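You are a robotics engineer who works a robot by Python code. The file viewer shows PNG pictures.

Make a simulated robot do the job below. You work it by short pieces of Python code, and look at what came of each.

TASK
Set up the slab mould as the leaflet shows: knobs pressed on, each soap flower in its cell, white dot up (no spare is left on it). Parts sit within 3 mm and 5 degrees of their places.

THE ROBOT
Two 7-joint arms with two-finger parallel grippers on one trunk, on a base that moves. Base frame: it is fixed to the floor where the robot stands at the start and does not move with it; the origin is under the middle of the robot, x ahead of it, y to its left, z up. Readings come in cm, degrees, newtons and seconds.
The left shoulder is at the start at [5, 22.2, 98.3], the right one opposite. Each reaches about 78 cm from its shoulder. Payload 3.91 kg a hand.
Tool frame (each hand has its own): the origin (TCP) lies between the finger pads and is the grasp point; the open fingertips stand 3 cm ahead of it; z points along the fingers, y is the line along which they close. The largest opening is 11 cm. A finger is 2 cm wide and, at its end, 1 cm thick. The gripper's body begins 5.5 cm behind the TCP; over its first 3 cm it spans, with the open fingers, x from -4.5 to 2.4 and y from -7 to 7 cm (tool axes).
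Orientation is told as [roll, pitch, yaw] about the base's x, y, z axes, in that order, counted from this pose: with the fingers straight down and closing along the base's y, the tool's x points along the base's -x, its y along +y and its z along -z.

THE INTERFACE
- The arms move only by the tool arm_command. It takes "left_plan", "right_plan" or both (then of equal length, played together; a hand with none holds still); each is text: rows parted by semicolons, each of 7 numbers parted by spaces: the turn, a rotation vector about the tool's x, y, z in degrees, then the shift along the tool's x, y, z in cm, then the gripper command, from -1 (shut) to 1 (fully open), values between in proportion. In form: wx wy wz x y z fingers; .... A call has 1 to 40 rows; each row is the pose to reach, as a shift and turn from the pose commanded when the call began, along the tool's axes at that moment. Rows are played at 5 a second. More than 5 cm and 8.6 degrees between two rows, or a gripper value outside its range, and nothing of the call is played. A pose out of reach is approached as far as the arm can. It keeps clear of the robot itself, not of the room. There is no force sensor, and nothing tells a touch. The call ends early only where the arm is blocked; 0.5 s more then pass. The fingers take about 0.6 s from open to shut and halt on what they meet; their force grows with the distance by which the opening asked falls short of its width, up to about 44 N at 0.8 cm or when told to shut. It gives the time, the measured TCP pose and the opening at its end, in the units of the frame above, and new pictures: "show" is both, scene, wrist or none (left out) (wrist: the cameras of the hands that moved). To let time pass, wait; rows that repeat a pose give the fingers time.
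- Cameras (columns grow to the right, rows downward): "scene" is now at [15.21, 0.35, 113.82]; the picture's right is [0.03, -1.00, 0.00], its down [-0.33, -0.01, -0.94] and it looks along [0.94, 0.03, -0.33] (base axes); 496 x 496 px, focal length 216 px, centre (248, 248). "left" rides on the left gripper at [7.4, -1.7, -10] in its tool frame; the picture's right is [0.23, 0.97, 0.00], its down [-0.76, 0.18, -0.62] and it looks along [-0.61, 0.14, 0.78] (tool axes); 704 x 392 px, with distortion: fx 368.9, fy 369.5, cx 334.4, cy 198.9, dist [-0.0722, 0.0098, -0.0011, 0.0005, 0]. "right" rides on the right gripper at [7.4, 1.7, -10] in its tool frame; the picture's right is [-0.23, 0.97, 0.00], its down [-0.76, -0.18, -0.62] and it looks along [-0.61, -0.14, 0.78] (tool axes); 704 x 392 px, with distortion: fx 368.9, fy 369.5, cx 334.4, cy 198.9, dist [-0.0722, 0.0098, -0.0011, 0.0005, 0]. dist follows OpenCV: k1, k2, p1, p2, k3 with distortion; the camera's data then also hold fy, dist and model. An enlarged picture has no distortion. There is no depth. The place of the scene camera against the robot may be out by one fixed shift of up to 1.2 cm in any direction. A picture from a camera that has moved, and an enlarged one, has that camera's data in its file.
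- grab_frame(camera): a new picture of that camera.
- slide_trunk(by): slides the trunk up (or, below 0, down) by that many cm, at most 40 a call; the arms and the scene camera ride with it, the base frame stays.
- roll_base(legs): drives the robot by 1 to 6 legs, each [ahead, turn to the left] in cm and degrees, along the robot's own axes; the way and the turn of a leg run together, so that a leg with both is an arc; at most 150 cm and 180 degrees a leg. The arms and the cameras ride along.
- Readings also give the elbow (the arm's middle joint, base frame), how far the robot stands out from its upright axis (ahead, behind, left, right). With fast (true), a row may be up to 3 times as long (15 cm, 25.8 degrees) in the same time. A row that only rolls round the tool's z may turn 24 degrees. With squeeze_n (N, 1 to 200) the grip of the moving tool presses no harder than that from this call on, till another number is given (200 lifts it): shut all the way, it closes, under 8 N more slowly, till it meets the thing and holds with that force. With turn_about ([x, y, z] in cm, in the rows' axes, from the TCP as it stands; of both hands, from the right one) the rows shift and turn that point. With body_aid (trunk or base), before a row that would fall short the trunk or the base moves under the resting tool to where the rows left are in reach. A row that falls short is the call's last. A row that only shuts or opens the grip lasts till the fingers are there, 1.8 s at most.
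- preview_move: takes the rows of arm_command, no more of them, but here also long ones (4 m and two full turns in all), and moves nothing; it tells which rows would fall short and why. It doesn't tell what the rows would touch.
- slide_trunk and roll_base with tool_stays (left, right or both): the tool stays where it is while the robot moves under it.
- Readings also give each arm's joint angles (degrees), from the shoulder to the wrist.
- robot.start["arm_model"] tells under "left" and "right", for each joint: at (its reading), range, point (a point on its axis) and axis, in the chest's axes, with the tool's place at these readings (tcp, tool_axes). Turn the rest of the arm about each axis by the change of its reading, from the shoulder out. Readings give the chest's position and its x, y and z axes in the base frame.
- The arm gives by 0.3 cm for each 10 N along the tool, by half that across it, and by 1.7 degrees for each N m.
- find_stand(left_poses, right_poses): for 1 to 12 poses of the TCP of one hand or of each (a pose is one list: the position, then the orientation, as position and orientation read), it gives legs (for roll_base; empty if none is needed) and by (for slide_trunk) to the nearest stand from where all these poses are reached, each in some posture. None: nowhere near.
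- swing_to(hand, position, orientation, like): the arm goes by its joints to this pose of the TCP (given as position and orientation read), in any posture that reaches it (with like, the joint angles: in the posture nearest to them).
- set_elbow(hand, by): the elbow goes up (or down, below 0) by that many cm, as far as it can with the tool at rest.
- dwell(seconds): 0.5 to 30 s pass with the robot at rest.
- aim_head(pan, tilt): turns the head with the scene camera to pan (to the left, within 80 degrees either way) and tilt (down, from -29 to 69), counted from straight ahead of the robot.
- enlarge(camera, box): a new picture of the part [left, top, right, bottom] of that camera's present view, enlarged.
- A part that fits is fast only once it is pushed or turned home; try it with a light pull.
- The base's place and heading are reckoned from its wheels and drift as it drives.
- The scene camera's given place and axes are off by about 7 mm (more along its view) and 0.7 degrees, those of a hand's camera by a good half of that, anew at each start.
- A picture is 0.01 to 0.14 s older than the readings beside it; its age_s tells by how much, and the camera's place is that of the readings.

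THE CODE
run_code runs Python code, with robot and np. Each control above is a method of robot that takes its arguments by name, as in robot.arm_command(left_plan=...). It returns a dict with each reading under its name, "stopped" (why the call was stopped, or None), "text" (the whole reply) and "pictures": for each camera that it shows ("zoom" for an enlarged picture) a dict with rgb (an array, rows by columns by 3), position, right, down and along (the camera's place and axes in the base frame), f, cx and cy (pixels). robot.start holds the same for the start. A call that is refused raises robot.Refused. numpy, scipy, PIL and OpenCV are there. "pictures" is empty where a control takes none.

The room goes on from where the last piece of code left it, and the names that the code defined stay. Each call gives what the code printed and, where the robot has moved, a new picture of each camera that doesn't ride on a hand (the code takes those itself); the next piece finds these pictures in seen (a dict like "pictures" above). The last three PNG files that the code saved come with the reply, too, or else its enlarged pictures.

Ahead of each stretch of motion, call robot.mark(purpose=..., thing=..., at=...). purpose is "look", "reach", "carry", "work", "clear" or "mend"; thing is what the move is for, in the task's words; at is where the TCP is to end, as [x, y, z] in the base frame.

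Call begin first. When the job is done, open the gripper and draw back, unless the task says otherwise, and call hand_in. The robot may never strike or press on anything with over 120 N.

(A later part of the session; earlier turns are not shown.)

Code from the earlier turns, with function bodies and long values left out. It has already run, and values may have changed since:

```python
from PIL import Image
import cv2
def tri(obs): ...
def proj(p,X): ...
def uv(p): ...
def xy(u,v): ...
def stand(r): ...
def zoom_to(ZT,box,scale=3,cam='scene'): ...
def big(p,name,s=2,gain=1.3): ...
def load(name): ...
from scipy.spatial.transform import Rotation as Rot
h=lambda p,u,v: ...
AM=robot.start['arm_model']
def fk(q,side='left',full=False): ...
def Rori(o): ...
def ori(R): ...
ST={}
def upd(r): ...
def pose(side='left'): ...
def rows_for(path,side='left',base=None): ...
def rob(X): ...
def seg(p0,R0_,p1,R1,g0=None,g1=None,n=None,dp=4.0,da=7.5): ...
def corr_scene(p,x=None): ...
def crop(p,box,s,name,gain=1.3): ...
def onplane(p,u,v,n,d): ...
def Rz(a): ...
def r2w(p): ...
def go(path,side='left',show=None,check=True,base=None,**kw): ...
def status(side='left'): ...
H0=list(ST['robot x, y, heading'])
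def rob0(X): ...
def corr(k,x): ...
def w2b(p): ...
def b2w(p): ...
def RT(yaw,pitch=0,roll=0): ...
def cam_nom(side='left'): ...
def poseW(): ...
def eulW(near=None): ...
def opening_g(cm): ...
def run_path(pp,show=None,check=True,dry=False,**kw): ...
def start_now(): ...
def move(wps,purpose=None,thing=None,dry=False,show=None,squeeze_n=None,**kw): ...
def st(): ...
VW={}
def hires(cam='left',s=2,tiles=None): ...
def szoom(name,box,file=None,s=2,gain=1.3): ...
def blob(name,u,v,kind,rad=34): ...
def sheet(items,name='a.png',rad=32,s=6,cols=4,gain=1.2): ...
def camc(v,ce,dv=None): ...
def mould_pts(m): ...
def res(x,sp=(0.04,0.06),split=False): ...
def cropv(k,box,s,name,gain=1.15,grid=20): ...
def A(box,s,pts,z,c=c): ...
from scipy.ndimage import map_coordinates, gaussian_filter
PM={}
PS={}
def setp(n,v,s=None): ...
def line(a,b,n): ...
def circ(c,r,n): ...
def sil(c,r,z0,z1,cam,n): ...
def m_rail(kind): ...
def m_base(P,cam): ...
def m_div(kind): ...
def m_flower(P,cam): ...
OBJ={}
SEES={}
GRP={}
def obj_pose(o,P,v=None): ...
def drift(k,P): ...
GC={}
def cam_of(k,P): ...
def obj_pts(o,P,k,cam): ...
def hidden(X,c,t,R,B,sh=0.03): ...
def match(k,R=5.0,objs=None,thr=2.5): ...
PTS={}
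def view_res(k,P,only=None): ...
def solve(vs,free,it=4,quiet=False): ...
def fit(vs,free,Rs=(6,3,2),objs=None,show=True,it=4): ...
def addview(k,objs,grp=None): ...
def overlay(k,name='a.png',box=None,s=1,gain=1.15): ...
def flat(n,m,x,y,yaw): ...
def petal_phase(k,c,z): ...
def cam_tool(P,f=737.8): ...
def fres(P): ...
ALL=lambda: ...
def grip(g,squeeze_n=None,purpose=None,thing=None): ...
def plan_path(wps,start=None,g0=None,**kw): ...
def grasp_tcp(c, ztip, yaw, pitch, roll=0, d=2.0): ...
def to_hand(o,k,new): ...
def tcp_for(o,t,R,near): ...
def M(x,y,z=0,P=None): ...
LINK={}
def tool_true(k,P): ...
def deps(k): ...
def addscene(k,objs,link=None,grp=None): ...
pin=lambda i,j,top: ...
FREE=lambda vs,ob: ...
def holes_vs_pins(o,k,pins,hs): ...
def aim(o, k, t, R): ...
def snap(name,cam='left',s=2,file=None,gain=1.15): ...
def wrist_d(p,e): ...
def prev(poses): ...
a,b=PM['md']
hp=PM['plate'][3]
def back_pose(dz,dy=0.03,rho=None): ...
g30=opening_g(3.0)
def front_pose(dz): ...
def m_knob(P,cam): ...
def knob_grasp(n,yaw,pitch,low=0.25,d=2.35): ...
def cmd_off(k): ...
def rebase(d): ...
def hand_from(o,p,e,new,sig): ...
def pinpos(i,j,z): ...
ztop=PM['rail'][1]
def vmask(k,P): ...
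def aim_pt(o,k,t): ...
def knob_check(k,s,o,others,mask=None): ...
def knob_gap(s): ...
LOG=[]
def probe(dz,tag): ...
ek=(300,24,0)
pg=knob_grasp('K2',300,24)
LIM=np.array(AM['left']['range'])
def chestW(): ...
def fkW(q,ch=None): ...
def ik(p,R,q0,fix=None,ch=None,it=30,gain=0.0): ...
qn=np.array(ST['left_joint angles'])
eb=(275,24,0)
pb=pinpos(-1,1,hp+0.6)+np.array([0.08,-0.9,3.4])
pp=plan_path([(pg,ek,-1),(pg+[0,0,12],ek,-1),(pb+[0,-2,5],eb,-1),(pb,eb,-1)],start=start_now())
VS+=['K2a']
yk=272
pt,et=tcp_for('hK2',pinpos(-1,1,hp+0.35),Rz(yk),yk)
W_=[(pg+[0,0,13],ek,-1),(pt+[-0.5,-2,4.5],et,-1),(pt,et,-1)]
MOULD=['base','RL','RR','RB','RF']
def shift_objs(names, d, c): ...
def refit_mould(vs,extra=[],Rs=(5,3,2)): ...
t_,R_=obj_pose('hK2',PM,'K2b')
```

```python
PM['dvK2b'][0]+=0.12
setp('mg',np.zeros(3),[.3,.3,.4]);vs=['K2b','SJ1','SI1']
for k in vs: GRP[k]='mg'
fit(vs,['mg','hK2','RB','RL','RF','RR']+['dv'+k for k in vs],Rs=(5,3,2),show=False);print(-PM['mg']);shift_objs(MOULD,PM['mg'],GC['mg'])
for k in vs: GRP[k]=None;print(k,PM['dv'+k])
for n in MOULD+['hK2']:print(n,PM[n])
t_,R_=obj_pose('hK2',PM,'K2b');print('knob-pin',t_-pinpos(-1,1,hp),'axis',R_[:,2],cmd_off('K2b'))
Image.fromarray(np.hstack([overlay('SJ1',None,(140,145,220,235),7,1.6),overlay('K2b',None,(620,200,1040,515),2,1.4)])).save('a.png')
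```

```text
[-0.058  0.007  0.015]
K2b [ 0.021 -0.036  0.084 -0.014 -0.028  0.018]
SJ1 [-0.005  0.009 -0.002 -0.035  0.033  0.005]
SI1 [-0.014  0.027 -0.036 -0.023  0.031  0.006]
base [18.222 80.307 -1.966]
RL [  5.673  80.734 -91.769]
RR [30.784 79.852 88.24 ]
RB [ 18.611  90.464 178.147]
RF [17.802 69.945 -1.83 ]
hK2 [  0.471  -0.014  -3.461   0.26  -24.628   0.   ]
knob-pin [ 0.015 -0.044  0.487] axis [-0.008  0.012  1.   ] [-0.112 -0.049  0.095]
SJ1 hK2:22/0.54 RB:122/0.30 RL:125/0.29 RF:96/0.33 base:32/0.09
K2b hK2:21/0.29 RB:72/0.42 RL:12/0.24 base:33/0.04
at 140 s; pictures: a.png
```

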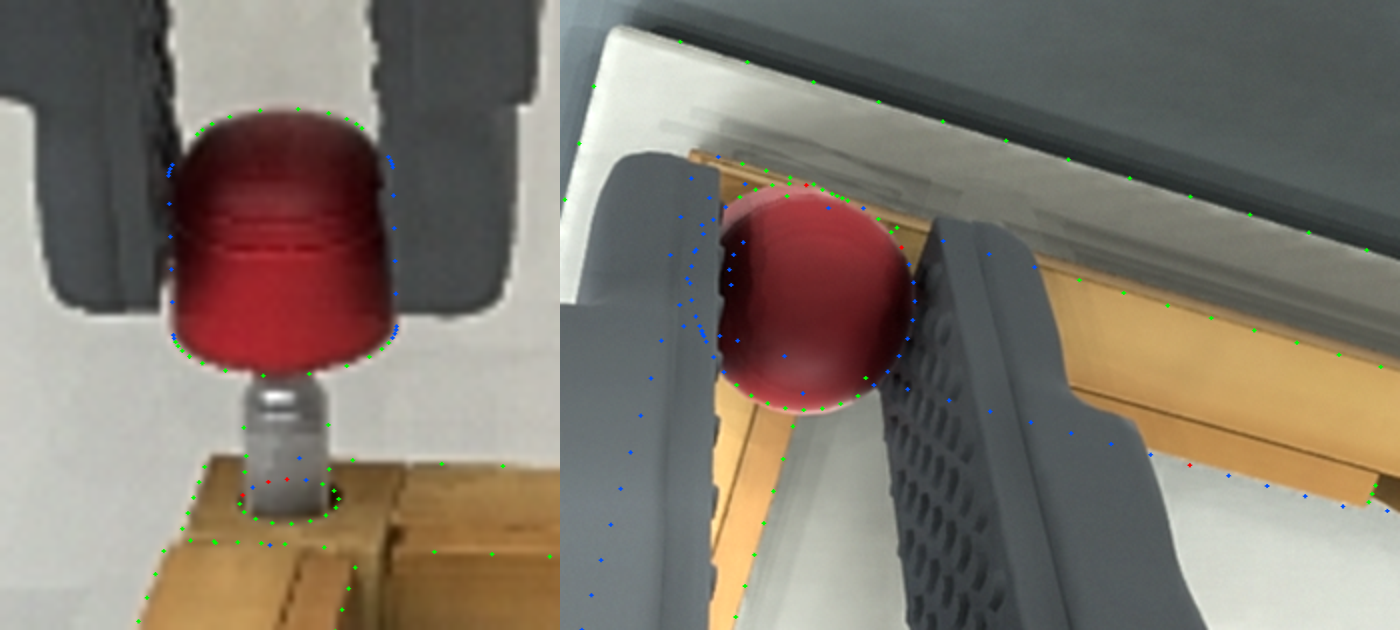

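```python
def knob_gap(s,ij,mask):
    v=VW[s];addscene(s,MOULD);q=pinpos(*ij,ztop);c=cam_of(s,PM);box=proj(c,[q+[-1.6,0,-0.1],q+[1.6,0,3.5]])
    v['mask']=list(mask)+[np.array([box[0],(box[1][0],box[0][1]),box[1],(box[0][0],box[1][1])])]
    fit([s],['dv'+s],Rs=(5,3,2),show=False);c=cam_of(s,PM);d=c['position']-q;d[2]=0;d/=np.linalg.norm(d)
    zs=np.arange(-0.5,2.4,0.01);prof=0
    for an in(-25,-12,0,12,25):
        X=q+PM['knob'][0]*(Rz(an)@d)+np.outer(zs,[0,0,1]);uv_=proj(c,X)-0.5;im=v['rgb'].astype(float)
        ch=[map_coordinates(im[...,i],[uv_[:,1],uv_[:,0]],order=1) for i in range(3)];prof=prof+(ch[0]-ch[1])/(ch[0]+ch[1]+1)/5
    return zs[np.argmax(prof>0.5)]
def kprobe(tag,dz,ps,ij,box,mask):
    s_=f'P{len(LOG)}';szoom(s_,box);g_=knob_gap(s_,ij,mask);LOG.append((dz,g_));print(tag,'cmd',round(dz,2),'knob',round(g_,3),'diff',round(g_-dz,3),'read z',round(poseW()[0][2]-ps[2],2))
    u,v=proj(cam_of(s_,PM),pinpos(*ij,ztop+1))[0];return np.array(Image.fromarray(np.clip(VW[s_]['rgb']*1.5,0,255).astype(np.uint8)).crop((int(u)-40,int(v)-45,int(u)+40,int(v)+45)).resize((400,450),Image.BICUBIC))
def press_knob(o,k,ij,box,mask,name,corr=(0,-0.03,0),over=0.75,pull=0.13):
    ps,e1=aim_pt(o,k,pinpos(*ij,ztop)+corr);ims=[];p0,_=start_now()
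    robot.mark(purpose='work',thing=name,at=[round(float(v),2) for v in w2b(ps)])
    hs=[1.35,1.05,0.75,0.5,0.3,0.1,-0.1,-0.3,-0.55,-over]
    run_path([(ps+[0,0,h_],e1,-1) for h_ in hs],check=False);ims.append(kprobe('pressed',-over,ps,ij,box,mask))
    if LOG[-1][1]<0.14:
        robot.mark(purpose='work',thing=name+': light pull',at=[round(float(v),2) for v in w2b(ps+[0,0,pull])])
        run_path([(ps+[0,0,h_],e1,-1) for h_ in(-0.4,-0.1,0.03,pull)],check=False);ims.append(kprobe('pulled',pull,ps,ij,box,mask))
    Image.fromarray(np.hstack(ims)).save('a.png');return ps,e1
BOXL=[200,245,283,328]
ps,e1=press_knob('hK2','K2b',(-1,1),BOXL,VW['SJ1']['mask'],'knob on the back left pin');st()
```

```text
pressed cmd -0.75 knob 0.06 diff 0.81 read z 0.09
pulled cmd 0.13 knob 0.05 diff -0.08 read z 0.1
t 142.8 TCP [ 6.044 90.031 95.64 ] ypr [272.1  24.1   0.2] open 2.0 q [-45.0, 72.0, 75.4, 46.4, -126.3, 78.0, 16.8] elb [  0.92   54.224 108.61 ] chest [ 11.616   4.423 114.12 ] base [32.73, -42.79, -66.6]
at 143 s; pictures: scene, a.png
```

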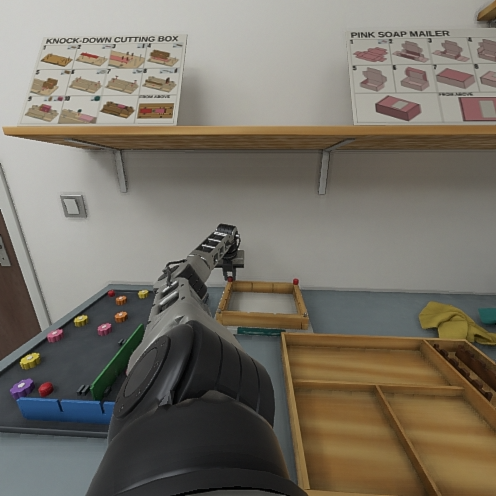

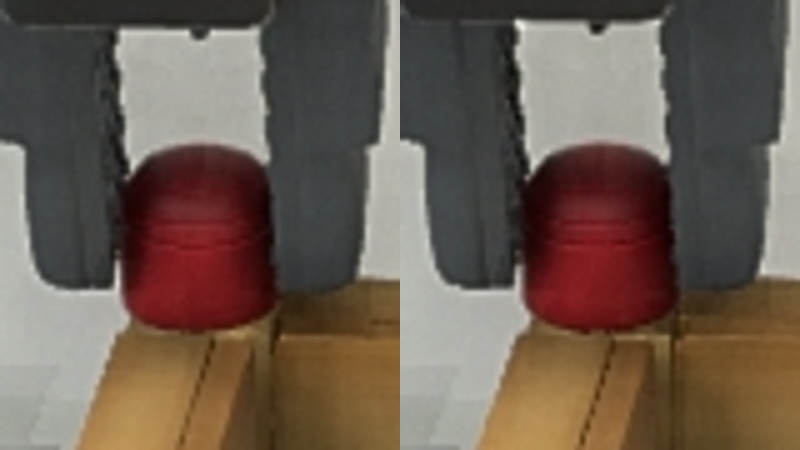

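```python
def finger_z(s):
    # height of the left hand's body edge against the rail in a scene zoom, by matching two zooms
    pass
def springback(sA,sB,ij):
    out=[]
    for s in(sA,sB):
        c=cam_of(s,PM);tp,tR=VW[s]['tcp'];out.append(c)
    A_=cv2.cvtColor(VW[sA]['rgb'],cv2.COLOR_RGB2GRAY).astype(np.float32);B_=cv2.cvtColor(VW[sB]['rgb'],cv2.COLOR_RGB2GRAY).astype(np.float32)
    tp,tR=VW[sA]['tcp'];res_=[]
    for X,r_ in((tp+tR@[-4.5,0,-7.5],28),(pinpos(*ij,ztop-1.0),16)):
        u,v=np.int32(proj(out[0],X)[0]);u=min(max(u,r_+10),485-r_);v=min(max(v,r_+10),485-r_);T_=A_[v-r_:v+r_,u-r_:u+r_];S_=B_[v-r_-10:v+r_+10,u-r_-10:u+r_+10]
        m=cv2.matchTemplate(cv2.resize(S_,None,fx=4,fy=4,interpolation=cv2.INTER_CUBIC),cv2.resize(T_,None,fx=4,fy=4,interpolation=cv2.INTER_CUBIC),cv2.TM_CCOEFF_NORMED);j,i=np.unravel_index(m.argmax(),m.shape)
        res_.append((np.array([i,j])/4-10)*np.linalg.norm(X-out[0]['position'])/out[0]['f'])
    d=res_[0]-res_[1];print('hand sprang back by: right %.3f up %.3f cm'%(d[0],-d[1]/0.92))
def release_knob(ps,e1,ij,box,mask,name):
    sA=f'P{len(LOG)-1}';dz=LOG[-1][0];grip(g30,purpose='clear',thing=name);im=kprobe('free',dz,ps,ij,box,mask);springback(sA,f'P{len(LOG)-1}',ij);return im
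Image.fromarray(release_knob(ps,e1,(-1,1),BOXL,VW['SJ1']['mask'],'knob on the back left pin')).save('a.png')
print('first knob, pull at +0.16 against free at 0:');springback('P10','P11',(1,1))
```

```text
free cmd 0.13 knob 0.04 diff -0.09 read z 0.28
hand sprang back by: right -0.481 up 0.143 cm
first knob, pull at +0.16 against free at 0:
hand sprang back by: right -0.433 up 0.239 cm
at 143 s; pictures: scene, a.png
```

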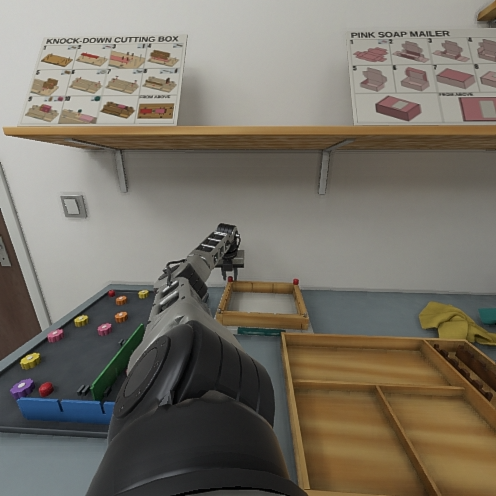

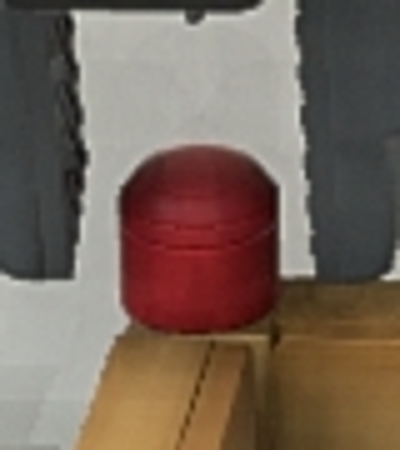

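```python
flat('B1','B',-15.3,42.55,0);flat('pink3','F',-11.4,53.0,0)
OBS={'bench':([-47,29.5,80],[120,97,86.15]),'tray':([-42.3,41,86],[-1.8,90.5,88.7]),'B1':([-27.5,42.2,86],[-3.2,42.9,91.85]),'G1':([-15.5,45.3,86],[-15,65.2,91.85]),'G2':([-6.2,45.3,86],[-5.7,65.2,91.85]),'B2':([-3.45,57,86],[-3,81.2,91.85]),
     'mould':([4.3,68.4,86],[32.3,92.2,94.2]),'hamper':([22.9,33,86],[72,65.3,90.7]),'wall':([-100,97.1,0],[200,110,250]),'shelf':([-60,73,139],[100,97,146])}
def boxdist(X):
    return {n:np.linalg.norm(np.maximum(0,np.maximum(np.array(lo)-X,X-np.array(hi))),axis=-1) for n,(lo,hi) in OBS.items()}
def worst(pp,verbose=True):
    c,Rc=chestW();sh=c+Rc@[5,22.22,0];L1_,L2_=29.83,28.9;out=(99,)
    for i,(p,e,g) in enumerate(pp):
        z=RT(*e)[:,2];w=p-19*z;d=np.linalg.norm(w-sh);n=(w-sh)/d;x=(L1_**2-L2_**2+d*d)/(2*d);r=np.sqrt(max(0,L1_**2-x*x))
        e1_=np.cross(n,[0,0,1.]);e1_/=np.linalg.norm(e1_);e2_=np.cross(e1_,n);an=np.radians(np.arange(0,360,4))
        E=sh+x*n+r*(np.outer(np.cos(an),e1_)+np.outer(np.sin(an),e2_));E=E[((w-E)/L2_)@z>np.cos(np.radians(116))]
        if not len(E): continue
        X=np.concatenate([E+(w-E)*t for t in(0,.15,.3,.5)]+[E+(sh-E)*t for t in(.15,.3)]);D=boxdist(X)
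        for nme,dd in D.items():
            j=dd.argmin()
            if dd[j]-5.5<out[0]: out=(round(float(dd[j]-5.5),1),nme,i,X[j].round(1))
    if verbose:print('worst elbow clearance',out)
    return out
p0,e0=start_now();ek=(280,0,0);pg=knob_grasp('K1',280,0,low=0.4);print(pg,wrist_d(pg,ek))
W_=[(p0+[-0.5,-1.5,5],e0,g30),([-12,68,104],(276,2,0),g30),(pg+[0,0,12],ek,g30),(pg+[0,0,5],ek,g30)]
pp=plan_path(W_+[(pg,ek,g30)],start=start_now());worst(pp[:-3]);worst(pp);print(run_path(pp,dry=True))
for fix in(None,(0,-64),(0,-50)):
    q=np.array(ST['left_joint angles']);out=[]
    for p,e,g in pp:
        q,er=ik(p,RT(*e),q,fix);el=fkW(q)[2][3];out.append(f'({el[0]:.0f},{el[1]:.0f},{el[2]:.0f})'+('!' if er>0.3 else ''))
    print(fix,' '.join(out),q.round(0))
```

```text
[-27.735  47.913  89.968] 44.82323035076051
worst elbow clearance (6.2, 'G2', 4, array([ -2.1,  51.2, 103. ]))
worst elbow clearance (0.8, 'G2', 17, array([-1.6, 47.4, 96.6]))
left hand would fall short: row 7, 8, 9, 10, 11, 12, 13, 14, 15, 16 (row 7: joint 1, 6 at its end (1 is at the shoulder); short by 1.5 cm and 1.0 degrees; another posture of the arm reaches the last pose; with body_aid the robot looks for a place from which the rows are in reach)
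None (0,54,109) (-1,54,108) (-3,52,107) (-5,51,106) (-6,50,106) (-9,47,106) (-11,45,107)! (-13,42,106)! (-14,39,105)! (-15,35,104)! (-16,32,104)! (-16,29,103)! (-16,27,103)! (-16,24,103)! (-16,24,103)! (-16,24,103) (-15,24,101) (-15,24,100) [ -61.    1.  113.   88. -122.  109.  -15.]
(0, -64) (-1,54,111) (-2,53,110) (-5,52,109) (-6,50,108) (-8,49,108) (-9,47,107) (-11,45,106)! (-13,42,105)! (-14,39,104)! (-15,35,103)! (-15,32,103)! (-16,29,102)! (-16,27,102)! (-15,24,102)! (-15,24,102)! (-15,24,102)! (-15,23,102) (-15,23,102) [ -64.   -0.  110.   88. -118.  106.  -13.]
(0, -50) (-0,54,109) (-1,54,108) (-3,52,107) (-4,51,106) (-5,50,105) (-7,48,103)! (-9,45,102)! (-10,43,100)! (-11,39,99)! (-12,36,98)! (-12,33,97)! (-12,30,97)! (-12,28,96)! (-13,29,97)! (-12,25,96)! (-12,25,96)! (-12,26,96)! (-12,26,96)! [ -50.    4.  124.   90. -136.  115.  -23.]
at 143 s; pictures: scene
```

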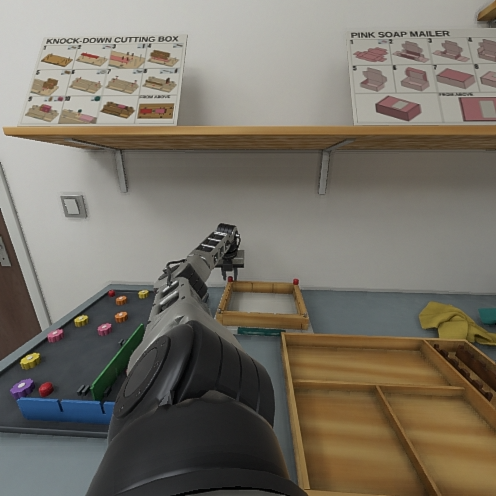

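```python
HB=[([-2.4,-6.6,-12],[2.4,6.6,-5.5]),([-4.7,-2.3,-11.5],[-2.4,2.3,-5.3]),([6,-3.8,-14],[9.8,0.4,-8.3])]
def hand_clear(pp,skip=(),verbose=True):
    G_=np.concatenate([np.array(np.meshgrid(*[np.linspace(l,h_,max(2,int((h_-l)/0.8))) for l,h_ in zip(lo,hi)])).reshape(3,-1).T for lo,hi in HB]);out=(99,)
    for i,(p,e,g) in enumerate(pp):
        for n,dd in boxdist(G_@RT(*e).T+p).items():
            if n not in skip and dd.min()<out[0]: out=(round(float(dd.min()),1),n,i)
    if verbose:print('hand body clearance',out)
    return out
ek=(300,14,0);pg=knob_grasp('K1',300,14,low=0.35);print(pg,wrist_d(pg,ek))
W_=[(p0+[-0.5,-1.5,5],e0,g30),([-20,57,101.5],(294,24,0),g30),(pg+[0,0,5],(300,16,0),g30)]
pp=plan_path(W_+[(pg,ek,g30)],start=start_now());worst(pp);hand_clear(pp);print(run_path(pp,dry=True))
for fix in(None,(0,-64),(0,-50),(0,-42)):
    q=np.array(ST['left_joint angles']);out=[]
    for p,e,g in pp:
        q,er=ik(p,RT(*e),q,fix);el=fkW(q)[2][3];out.append(f'({el[0]:.0f},{el[1]:.0f},{el[2]:.0f})'+('!' if er>0.3 else ''))
    print(fix,' '.join(out),q.round(0))
```

```text
[-27.45   47.42   90.071] 40.64388280264791
worst elbow clearance (-2.4, 'B1', 16, array([-0.7, 44.3, 93.1]))
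hand body clearance (2.1, 'wall', 0)
every row is in reach
None (0,54,109) (-1,53,108) (-4,51,106) (-6,49,104) (-8,47,103) (-9,44,102) (-11,42,101) (-12,39,100) (-12,37,99) (-13,34,99) (-13,32,98) (-13,29,98) (-13,27,98) (-13,25,97) (-12,23,97) (-11,22,96) (-11,22,95) [ -49.   -3.  124.  100. -132.  106.   -0.]
(0, -64) (-1,54,111) (-3,53,110) (-6,51,108) (-8,48,107) (-10,46,106) (-12,43,105) (-13,40,104) (-14,37,103) (-15,34,103) (-15,31,103) (-16,28,102) (-16,25,102) (-15,23,102) (-15,21,102) (-14,19,102) (-14,18,102) (-14,18,102) [ -64.  -11.  107.  100. -116.   91.    9.]
(0, -50) (0,54,109) (-1,53,108) (-4,51,106) (-6,49,104) (-7,47,102) (-9,45,101) (-10,42,100) (-11,40,99) (-11,38,98) (-12,35,98)! (-12,32,97)! (-12,30,97)! (-12,28,96)! (-12,26,96) (-12,24,96) (-11,22,96) (-11,22,96) [ -50.   -4.  123.  100. -130.  105.    1.]
(0, -42) (1,54,108) (-1,53,107) (-3,52,105) (-4,50,103) (-6,48,101) (-7,46,99) (-8,44,98) (-8,41,97)! (-9,38,96)! (-9,36,95)! (-10,33,94)! (-10,31,94)! (-10,29,93)! (-10,27,93)! (-9,26,93)! (-9,26,93) (-9,25,93) [ -42.    2.  132.  100. -141.  112.   -7.]
at 143 s; pictures: scene
```

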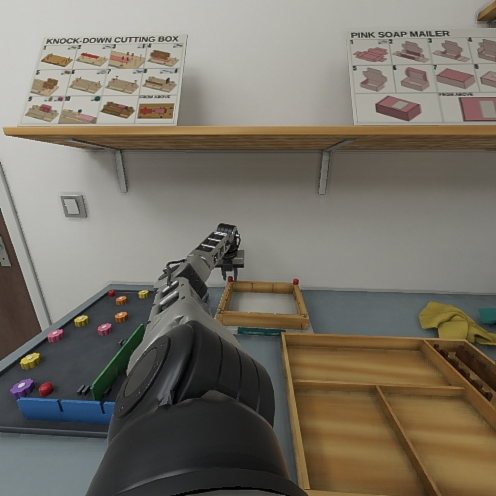

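```python
import inspect, time
st()
```

```text
t 143.4 TCP [ 6.142 89.962 95.82 ] ypr [272.   23.9   0.2] open 2.97 q [-45.0, 72.2, 75.5, 46.2, -126.3, 78.1, 16.7] elb [  0.92   54.224 108.61 ] chest [ 11.606   4.425 114.14 ] base [32.73, -42.78, -66.6]
at 143 s; pictures: none, as the robot has not moved
```

```python
np.set_printoptions(precision=3,suppress=True,linewidth=160)
for k,v in PM.items(): print(k,np.round(v,3), OBJ.get(k))
print(list(VW.keys()))
print(GRP,GC,MOULD)
```

```text
one
plate [14.955 12.459  0.39   5.235] None
zb [88.258] None
zt [86.568] None
rail [1.793 4.016 0.5   0.458 0.275 0.895 1.013] None
gro [3.197 3.944] None
cham [0.147 0.143 0.003] None
div [0.393 5.218 0.273] None
dl [11.4    9.279  0.613] None
flo [1.71  0.527 1.781 0.564] None
knob [1.026 1.56  0.809 1.843 1.999] None
base [18.222 80.307 -1.966] ('base', 'flat', 'zb')
S1 [-32.675  64.237 -90.737] ('S', 'flat', 'zt')
S2 [-22.439  58.147 -98.533] ('S', 'flat', 'zt')
L1 [-25.826  77.688 179.154] ('L', 'flat', 'zt')
L2 [ -9.04   75.233 -88.536] ('L', 'flat', 'zt')
B2 [ -3.226  69.107 -90.034] ('B', 'flat', 'zt')
dvV1 [-0.112  0.032 -0.059  0.     0.03  -0.006] None
dvV2 [ 0.063 -0.035  0.047 -0.039  0.023  0.064] None
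dvV3 [ 0.007  0.032 -0.048  0.038 -0.004  0.055] None
dvV4 [ 0.011 -0.002 -0.01   0.008  0.023 -0.045] None
dvV5 [ 0.08  -0.004 -0.021 -0.056 -0.064  0.04 ] None
yellow2 [-38.004  70.439  16.983] ('F', 'flat', 'zt')
pink1 [-40.051  63.648  19.807] ('F', 'flat', 'zt')
orange1 [-26.848  72.986  22.312] ('F', 'flat', 'zt')
pink2 [-28.077  66.959   5.294] ('F', 'flat', 'zt')
orange2 [-15.25   72.528  16.945] ('F', 'flat', 'zt')
purple2 [-32.682  47.777  -2.589] ('F', 'flat', 'zt')
K3 [-20.125  73.23    0.   ] ('K', 'flat', 'zt')
K2 [-28.343  53.408   0.   ] ('K', 'flat', 'zt')
K1 [-27.735  47.913   0.   ] ('K', 'flat', 'zt')
fing [2.824 0.004 0.973 0.098] None
dvV6 [ 0.011  0.047  0.103 -0.011  0.009  0.05 ] None
hS1 [ 0.368 -0.023 -5.118 -0.033 -7.956 -0.126] ('S', 'hand', None)
dvV7 [0.067 0.015 0.01  0.048 0.046 0.017] None
dvSA1 [ 0.009  0.002 -0.     0.008 -0.019  0.003] None
dvSA2 [-0.013 -0.008 -0.     0.01   0.012 -0.004] None
dvSB1 [ 0.027  0.01   0.005 -0.011 -0.005 -0.003] None
RL [  5.673  80.734 -91.769] ('S', 'flat', 'zb')
dvV8 [ 0.023  0.045  0.055  0.002 -0.068  0.094] None
dvV9 [-0.006 -0.018 -0.067  0.015  0.181 -0.214] None
G1 [-15.23   55.289  89.823] ('G', 'flat', 'zt')
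G2 [-5.937 55.26  89.79 ] ('G', 'flat', 'zt')
yellow1 [-38.182  54.838  14.914] ('F', 'flat', 'zt')
dvV10 [-0.106 -0.049 -0.039 -0.062 -0.073  0.01 ] None
hS2 [  0.291   0.025  -5.019  -0.055   5.175 180.22 ] ('S', 'hand', None)
dvV11 [ 0.008 -0.037  0.053 -0.02   0.044  0.05 ] None
dvSC1 [-0.02  -0.009 -0.003 -0.005  0.007  0.006] None
RR [30.784 79.852 88.24 ] ('S', 'flat', 'zb')
dvV12 [ 0.037  0.027  0.019  0.019 -0.004 -0.08 ] None
dvV13 [-0.017 -0.    -0.015  0.032  0.003  0.007] None
dvV14 [ 0.009 -0.112 -0.04  -0.007 -0.009  0.016] None
hL2 [ 0.143 -0.036 -5.609 -0.35  -3.382 -0.184] ('L', 'hand', None)
dvV15 [-0.082 -0.064  0.001 -0.015 -0.005 -0.001] None
dvSD1 [-0.004  0.023 -0.008 -0.002  0.024 -0.005] None
dvV16 [-0.024 -0.01  -0.015  0.005 -0.004 -0.004] None
dvSD2 [-0.002  0.01  -0.011  0.006  0.023 -0.015] None
RB [ 18.611  90.464 178.147] ('L', 'flat', 'zb')
dvV17 [-0.03  -0.001 -0.05   0.002 -0.01  -0.01 ] None
dvSD3 [-0.005  0.013 -0.001 -0.001 -0.004  0.012] None
dvV18 [-0.091 -0.016 -0.106  0.113 -0.015  0.017] None
dvSE1 [ 0.006  0.093 -0.052 -0.013 -0.014  0.009] None
K4 [-39.519  87.311  -0.   ] ('K', 'flat', 'zt')
orange3 [-32.781  82.65   -1.573] ('F', 'flat', 'zt')
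purple1 [-39.41   43.314 -15.521] ('F', 'flat', 'zt')
yellow3 [-27.033  87.552 -13.011] ('F', 'flat', 'zt')
dvV19 [-0.018 -0.059  0.06   0.129 -0.055  0.078] None
hL1 [-1.287  0.033 -4.808 -0.271 26.509 -0.557] ('L', 'hand', None)
dvV20 [ 0.076  0.017  0.002 -0.079  0.014 -0.078] None
dvSF1 [ 0.016  0.065 -0.055 -0.006 -0.013  0.009] None
dvV21 [ 0.1   -0.001  0.15   0.012 -0.024 -0.079] None
dvSF2 [ 0.018  0.067 -0.045 -0.003 -0.005  0.012] None
hL1b [-1.287  0.033 -4.808 -0.271 26.509 -0.557] None
RF [17.802 69.945 -1.83 ] ('L', 'flat', 'zb')
dvK3a [ 0.018  0.183 -0.085  0.012 -0.001 -0.038] None
dvSG1 [ 0.011  0.076 -0.049 -0.004 -0.003 -0.007] None
hK3 [  0.499  -0.006  -3.494   0.339 -22.566   0.   ] ('K', 'hand', None)
dvK3b [ 0.035 -0.041 -0.044 -0.028  0.02   0.025] None
dvSH1 [ 0.026  0.058  0.029 -0.072 -0.008  0.032] None
hK3K3c [  0.492   0.002  -3.518   0.592 -22.09    0.   ] ('K', 'hand', None)
dvK3c [ 0.05  -0.09   0.046 -0.007  0.018  0.016] None
dvSH2 [ 0.013  0.053  0.03  -0.052 -0.011  0.029] None
NBR [31.231 90.073 92.275  0.     0.     0.   ] ('K', 'free', None)
dvK3d [0. 0. 0. 0. 0. 0.] None
dvSH3 [0. 0. 0. 0. 0. 0.] None
hK3K3e [  0.618  -0.019  -3.647   0.167 -23.753   0.   ] ('K', 'hand', None)
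dvK3e [ 0.036 -0.178  0.026 -0.022  0.042 -0.083] None
dvSH4 [-0.021  0.029 -0.005 -0.047  0.032 -0.078] None
hK3K3eK3f [  0.639  -0.     -3.673   0.403 -24.284   0.   ] ('K', 'hand', None)
dvK3f [ 0.07  -0.088  0.024  0.033  0.001 -0.151] None
dvSH5 [-0.011  0.054  0.007 -0.064  0.031 -0.08 ] None
dvK3g [ 0.038 -0.187  0.002  0.007  0.007 -0.107] None
dvSH6 [-0.028  0.051 -0.012 -0.048  0.05  -0.102] None
dvSH1x [ 0.021  0.063  0.022 -0.066  0.003  0.014] None
dvSH2x [ 0.014  0.061  0.024 -0.048  0.002  0.016] None
dvSH3x [-0.018  0.035 -0.012 -0.051  0.02  -0.078] None
dvSH4x [-0.023  0.028 -0.013 -0.042  0.021 -0.071] None
dvSH5x [-0.011  0.048 -0.001 -0.055  0.018 -0.071] None
dvSH6x [-0.023  0.048 -0.008 -0.055  0.02  -0.072] None
dvP0 [-0.025  0.018 -0.007 -0.032  0.028 -0.079] None
hK3K3eK3fK3h [  0.702   0.027  -3.828   0.596 -23.512   0.   ] ('K', 'hand', None)
dvK3h [ 0.131 -0.066 -0.054 -0.011 -0.029 -0.073] None
dvP1 [-0.021  0.031 -0.015 -0.053  0.02  -0.075] None
dvP2 [-0.03   0.031 -0.013 -0.045  0.027 -0.07 ] None
dvP3 [-0.027  0.04  -0.02  -0.068  0.024 -0.069] None
dvP4 [-0.023  0.041 -0.009 -0.049  0.016 -0.076] None
dvP5 [-0.022  0.044 -0.01  -0.054  0.018 -0.076] None
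dvP6 [-0.022  0.052 -0.006 -0.058  0.019 -0.077] None
dvP7 [-0.024  0.057 -0.007 -0.063  0.018 -0.078] None
dvP8 [-0.025  0.041 -0.009 -0.049  0.021 -0.076] None
dvP9 [-0.028  0.031 -0.011 -0.043  0.021 -0.076] None
dvP10 [-0.031  0.031 -0.006 -0.041  0.019 -0.078] None
dvP11 [-0.015  0.053 -0.006 -0.068  0.014 -0.069] None
dvK2a [-0.022 -0.018 -0.034  0.05  -0.101  0.058] None
hK2 [  0.471  -0.014  -3.461   0.26  -24.628   0.   ] ('K', 'hand', None)
dvK2b [ 0.021 -0.036  0.084 -0.014 -0.028  0.018] None
dvSJ1 [-0.005  0.009 -0.002 -0.035  0.033  0.005] None
dvSI1 [-0.014  0.027 -0.036 -0.023  0.031  0.006] None
mg [ 0.058 -0.007 -0.015] None
dvP12 [-0.021  0.02   0.002 -0.047  0.022  0.017] None
dvP13 [-0.021 -0.    -0.001 -0.032  0.032  0.007] None
dvP14 [-0.014  0.007  0.001 -0.029  0.037  0.015] None
B1 [-15.3   42.55   0.  ] ('B', 'flat', 'zt')
pink3 [-11.4  53.    0. ] ('F', 'flat', 'zt')
['V1', 'V2', 'V3', 'SA1', 'SA2', 'SA3', 'V4', 'V5', 'V6', 'V7', 'SB1', 'SB2', 'SB3', 'V8', 'V9', 'V10', 'V11', 'SC1', 'SC2', 'SC3', 'V12', 'V13', 'V14', 'V15', 'SD1', 'V16', 'SD2', 'V17', 'SD3', 'V18', 'SE1', 'V19', 'V20', 'SF1', 'SF2', 'V21', 'SF3', 'K3a', 'SG1', 'K3b', 'SH1', 'K3c', 'SH2', 'K3d', 'SH3', 'K3e', 'SH4', 'K3f', 'SH5', 'K3g', 'SH6', 'SH1x', 'SH2x', 'SH3x', 'SH4x', 'SH5x', 'SH6x', 'P0', 'K3h', 'P1', 'P2', 'P3', 'P4', 'P5', 'P6', 'P7', 'P8', 'P9', 'P10', 'P11', 'K2a', 'SI1', 'SI2', 'K2b', 'SJ1', 'P12', 'P13', 'P14']
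{'V1': None, 'V2': None, 'V3': None, 'V4': None, 'V5': None, 'V6': None, 'V7': None, 'SA1': None, 'SA2': None, 'SB1': None, 'V8': None, 'V9': None, 'V10': None, 'V11': None, 'SC1': None, 'V12': None, 'V13': None, 'V14': None, 'V15': None, 'SD1': None, 'V16': None, 'SD2': None, 'V17': None, 'SD3': None, 'V18': None, 'SE1': None, 'V19': None, 'V20': None, 'SF1': None, 'V21': None, 'SF2': None, 'K3a': None, 'SG1': None, 'K3b': None, 'SH1': None, 'K3c': None, 'SH2': None, 'K3d': None, 'SH3': None, 'K3e': None, 'SH4': None, 'K3f': None, 'SH5': None, 'K3g': None, 'SH6': None, 'SH1x': None, 'SH2x': None, 'SH3x': None, 'SH4x': None, 'SH5x': None, 'SH6x': None, 'P0': None, 'K3h': None, 'P1': None, 'P2': None, 'P3': None, 'P4': None, 'P5': None, 'P6': None, 'P7': None, 'P8': None, 'P9': None, 'P10': None, 'P11': None, 'K2a': None, 'K2b': None, 'SJ1': None, 'SI1': None, 'P12': None, 'P13': None, 'P14': None} {'mg': [18.3, 80.2, 0]} ['base', 'RL', 'RR', 'RB', 'RF']
at 143 s; pictures: none, as the robot has not moved
```

```python
s=robot.grab_frame(camera='scene')['pictures']['scene'];Image.fromarray(s['rgb']).resize((992,992),Image.BICUBIC).save('a.png')
p0,e0=start_now();print(p0,e0)
pg=knob_grasp('K1',300,14,low=0.35);print(pg)
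W_=[(p0+[-0.5,-1.5,5],e0,g30),([-20,57,101.5],(294,24,0),g30),(pg+[0,0,5],(300,16,0),g30)]
pp=plan_path(W_,start=start_now());print(len(pp));worst(pp);hand_clear(pp)
print(move(W_,dry=True))
v=VW['K3a'];print(v['cmd'],SEES['K3a'],SEES['K2a'],VW['K2a']['cmd'],SEES['K2b'],VW['K2b']['cmd'],SEES['SJ1'],LINK)
```

```text
[ 6.196 90.071 95.665] [272.  24.   0.]
[-27.45   47.42   90.071]
16
worst elbow clearance (-0.8, 'B1', 7, array([-6.8, 42.6, 96.5]))
hand body clearance (2.1, 'wall', 0)
(16, 'every row is in reach')
(array([-19.824,  72.403,  94.974]), array([290.,  22.,   0.])) ['K3', 'orange1', 'orange2', 'pink2', 'G1', 'orange3'] ['K2', 'K1', 'purple2', 'yellow1', 'pink2', 'G1', 'purple1'] (array([-27.865,  52.581,  94.465]), array([300.,  24.,   0.])) ['hK2', 'RB', 'RL', 'base'] (array([ 6.21 , 90.057, 97.241]), array([272.,  24.,   0.])) ['hK2', 'RB', 'RL', 'RF', 'base'] {'SB1': 'V7', 'SC1': 'V11', 'SD1': 'V15', 'SD2': 'V16', 'SF1': 'V20', 'SF2': 'V21', 'SH1': 'K3b', 'SH2': 'K3c', 'SH3': 'K3d', 'SH4': 'K3e', 'SH5': 'K3f', 'SH6': 'K3g', 'P0': 'K3h', 'SJ1': 'K2b'}
at 143 s; pictures: scene, a.png
```

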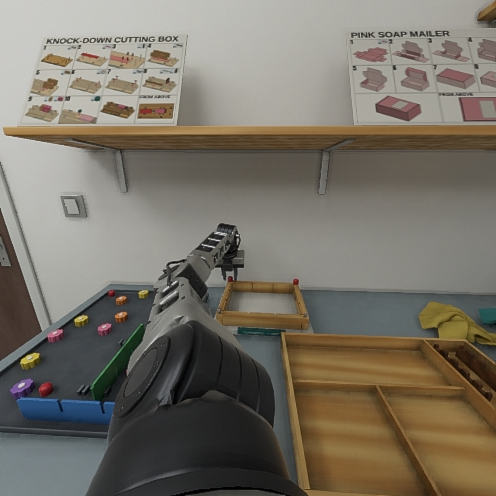

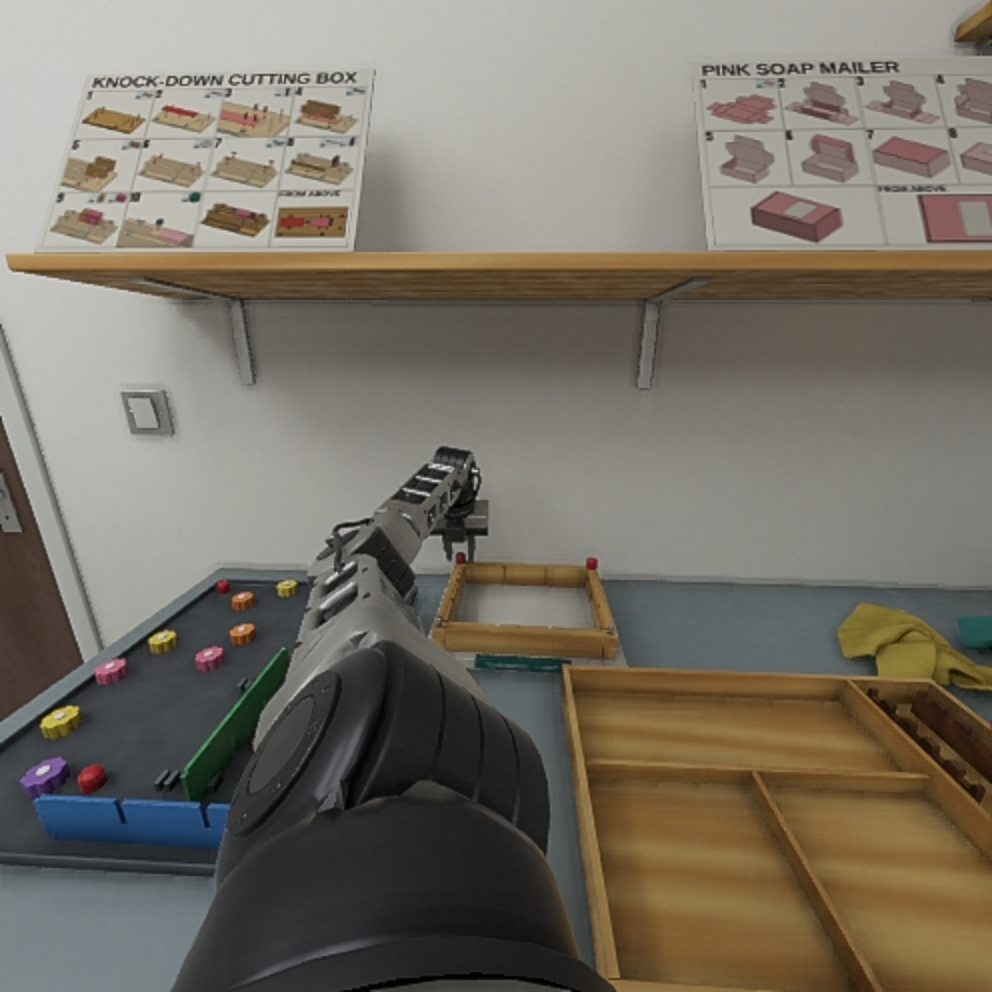

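```python
r=move(W_,'reach','third knob');print(r['stopped']);st()
snap('K1a');addview('K1a',['K1','purple2','purple1','yellow1','B1'],None) if False else None
big(VW['K1a'],'a.png',1,1.15) if 'rgb' in VW['K1a'] else None
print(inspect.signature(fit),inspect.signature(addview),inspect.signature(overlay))
```

```text
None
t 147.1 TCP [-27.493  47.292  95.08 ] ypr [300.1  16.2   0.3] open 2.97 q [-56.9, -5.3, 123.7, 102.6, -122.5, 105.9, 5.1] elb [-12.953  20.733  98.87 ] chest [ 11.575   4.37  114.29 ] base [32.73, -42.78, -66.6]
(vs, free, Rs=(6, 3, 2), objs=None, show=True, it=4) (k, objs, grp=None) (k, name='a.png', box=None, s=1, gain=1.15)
at 147 s; pictures: scene, a.png
```

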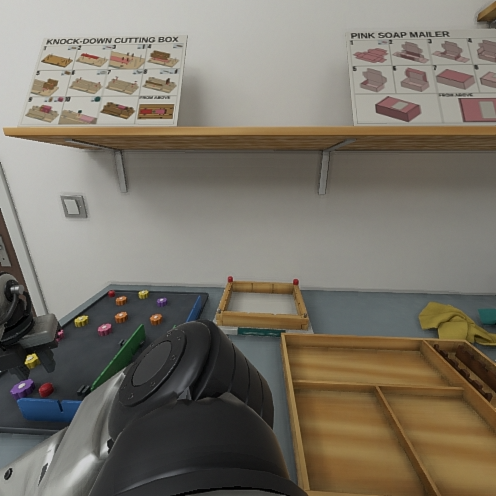

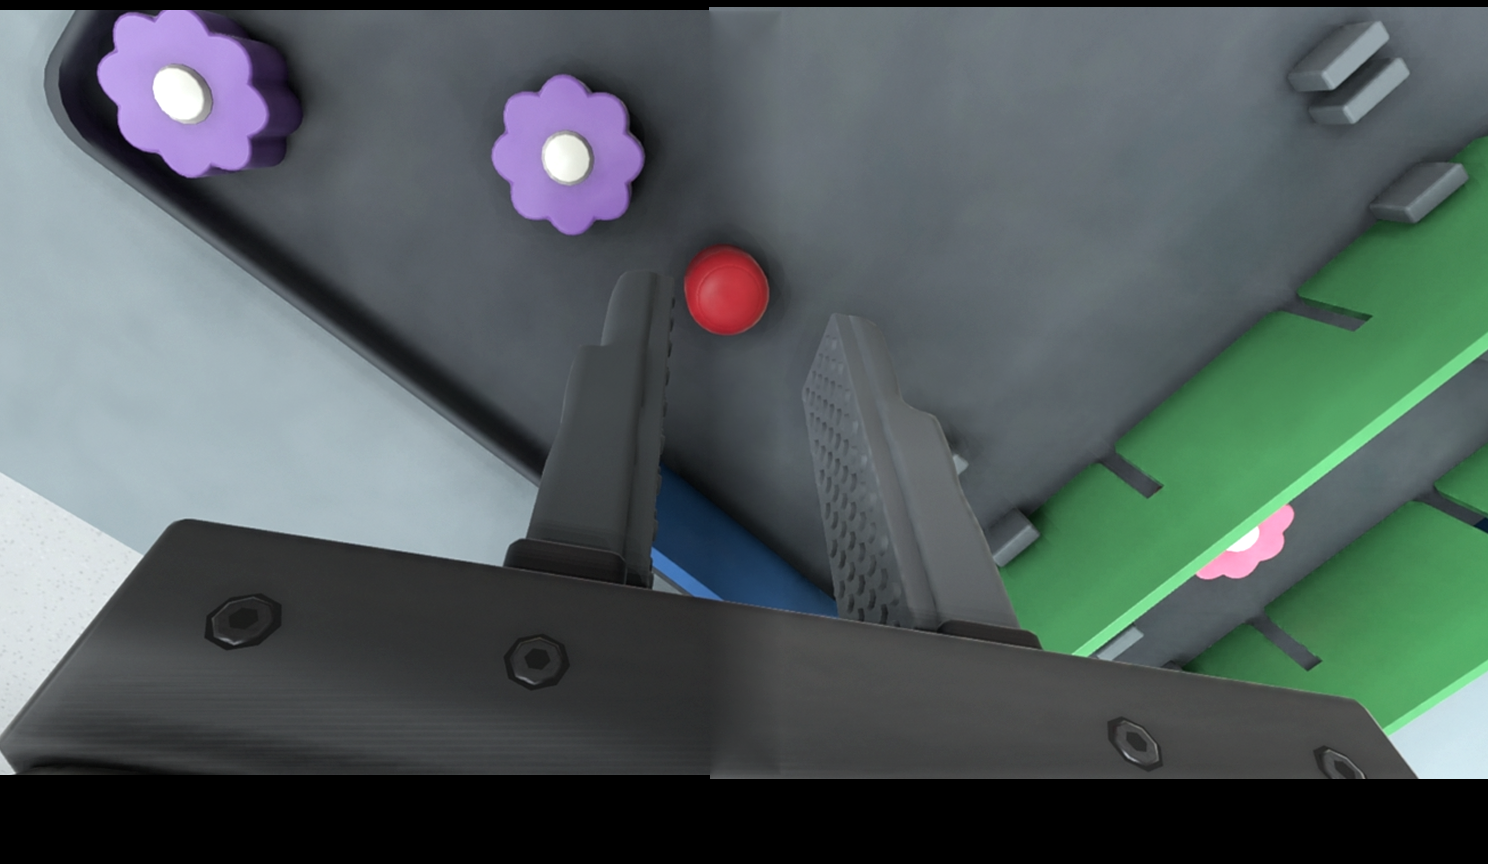

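```python
addview('K1a',['K1','purple2','purple1','G1','G2'])
old=PM['K1'].copy()
fit(['K1a'],['dvK1a'],Rs=(10,6,3,2),show=True)
fit(['K1a','K2a'],['K1','dvK1a','dvK2a','purple1','purple2'],Rs=(4,3,2),show=True)
print(old,PM['K1'],PM['dvK1a'],cmd_off('K1a'))
overlay('K1a','a.png')
```

```text
dvK1a [-0.011 -0.003 -0.066  0.076  0.005  0.122] +- [0.007 0.008 0.008 0.058 0.034 0.015]
K1 [-27.75   47.975   0.   ] +- [0.012 0.011 0.01 ]
dvK1a [-0.012  0.044 -0.062  0.048  0.031  0.014] +- [0.01  0.011 0.01  0.057 0.035 0.024]
dvK2a [-0.009 -0.004 -0.014 -0.028 -0.008  0.042] +- [0.01  0.009 0.009 0.055 0.054 0.032]
purple1 [-39.463  43.281 -15.553] +- [0.011 0.014 0.32 ]
purple2 [-32.676  47.832  -2.49 ] +- [0.009 0.01  0.353]
[-27.735  47.913   0.   ] [-27.75   47.975   0.   ] [-0.012  0.044 -0.062  0.048  0.031  0.014] [-0.001 -0.168 -0.027]
K1a K1:44/0.26 purple2:54/0.40 purple1:48/0.39 G1:67/0.24 G2:31/0.11
at 147 s; pictures: a.png
```

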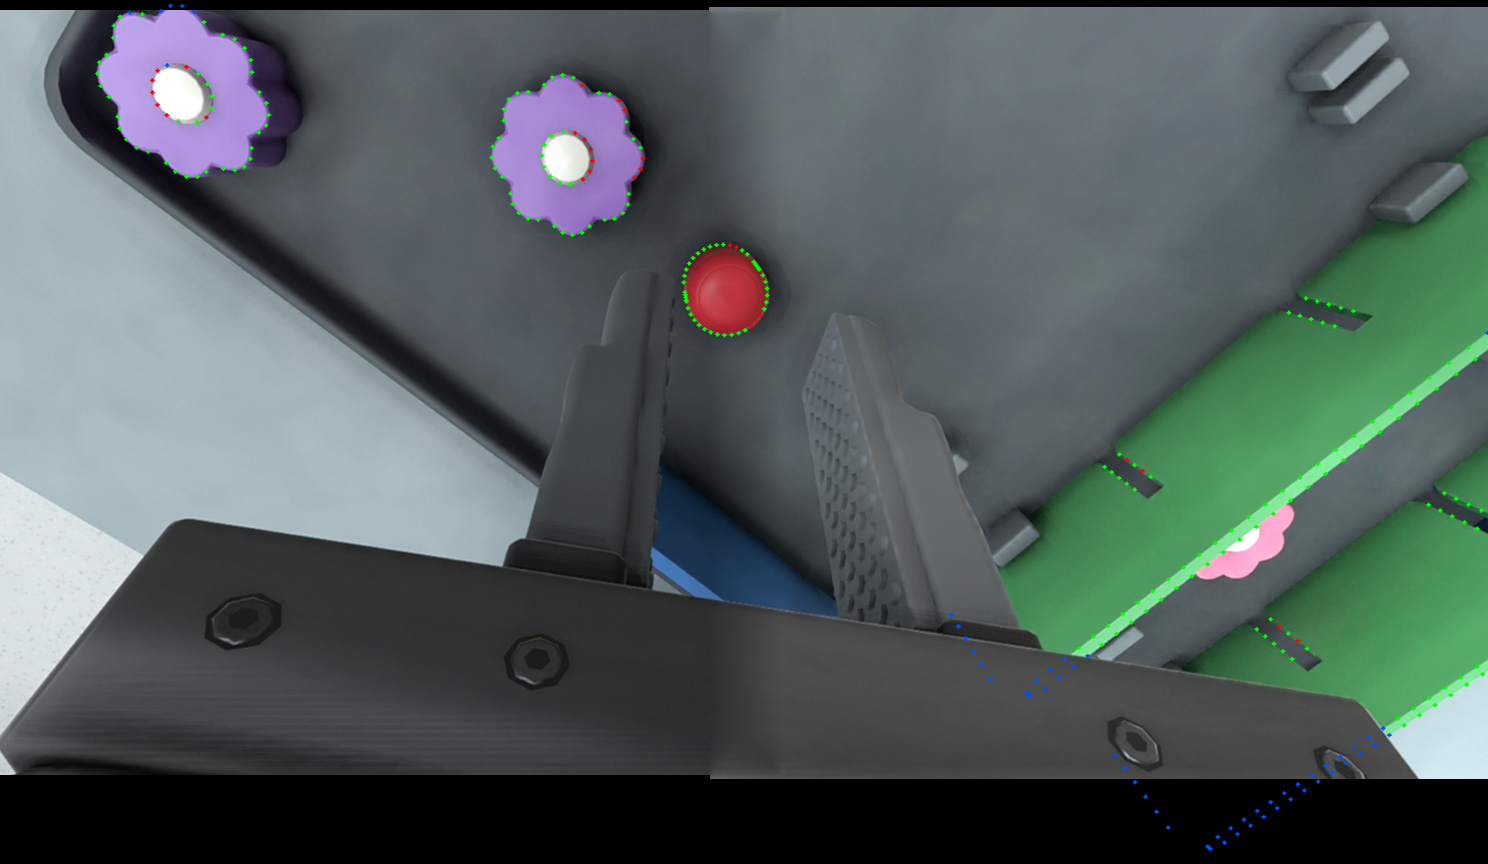

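```python
ek=(300,14,0);pg=knob_grasp('K1',300,14,low=0.35)-cmd_off('K1a')*[1,0.7,0];print(pg)
W_=[(pg,ek,g30)];pp=plan_path(W_,start=start_now());hand_clear(pp,skip=('tray',));print(move(W_,dry=True))
r=move(W_,'reach','third knob');print(r['stopped']);st()
r=grip(-1,squeeze_n=200);st()
hand_from('K1',pg+cmd_off('K1a')*[1,0.7,0],ek,'hK1',[.15,.1,.2,.6,1.5,.01]);print(PM['hK1'])
snap('K1g',file='a.png')
```

```text
[-27.465  47.6    90.071]
hand body clearance (2.2, 'B1', 2)
(3, 'every row is in reach')
None
t 148.2 TCP [-27.447  47.426  90.09 ] ypr [300.1  14.2   0.4] open 2.97 q [-53.7, -6.4, 118.4, 100.0, -126.0, 100.8, 3.6] elb [-12.013  20.379  97.49 ] chest [ 11.565   4.372 114.29 ] base [32.73, -42.78, -66.6]
t 148.7 TCP [-27.561  47.468  90.23 ] ypr [300.1  13.9   0.1] open 1.92 q [-53.1, -5.8, 119.2, 99.8, -126.9, 101.8, 3.0] elb [-11.816  20.555  97.02 ] chest [ 11.577   4.38  114.34 ] base [32.73, -42.78, -66.6]
[  0.296   0.     -3.536  -0.    -14.      0.   ]
at 149 s; pictures: scene, a.png
```

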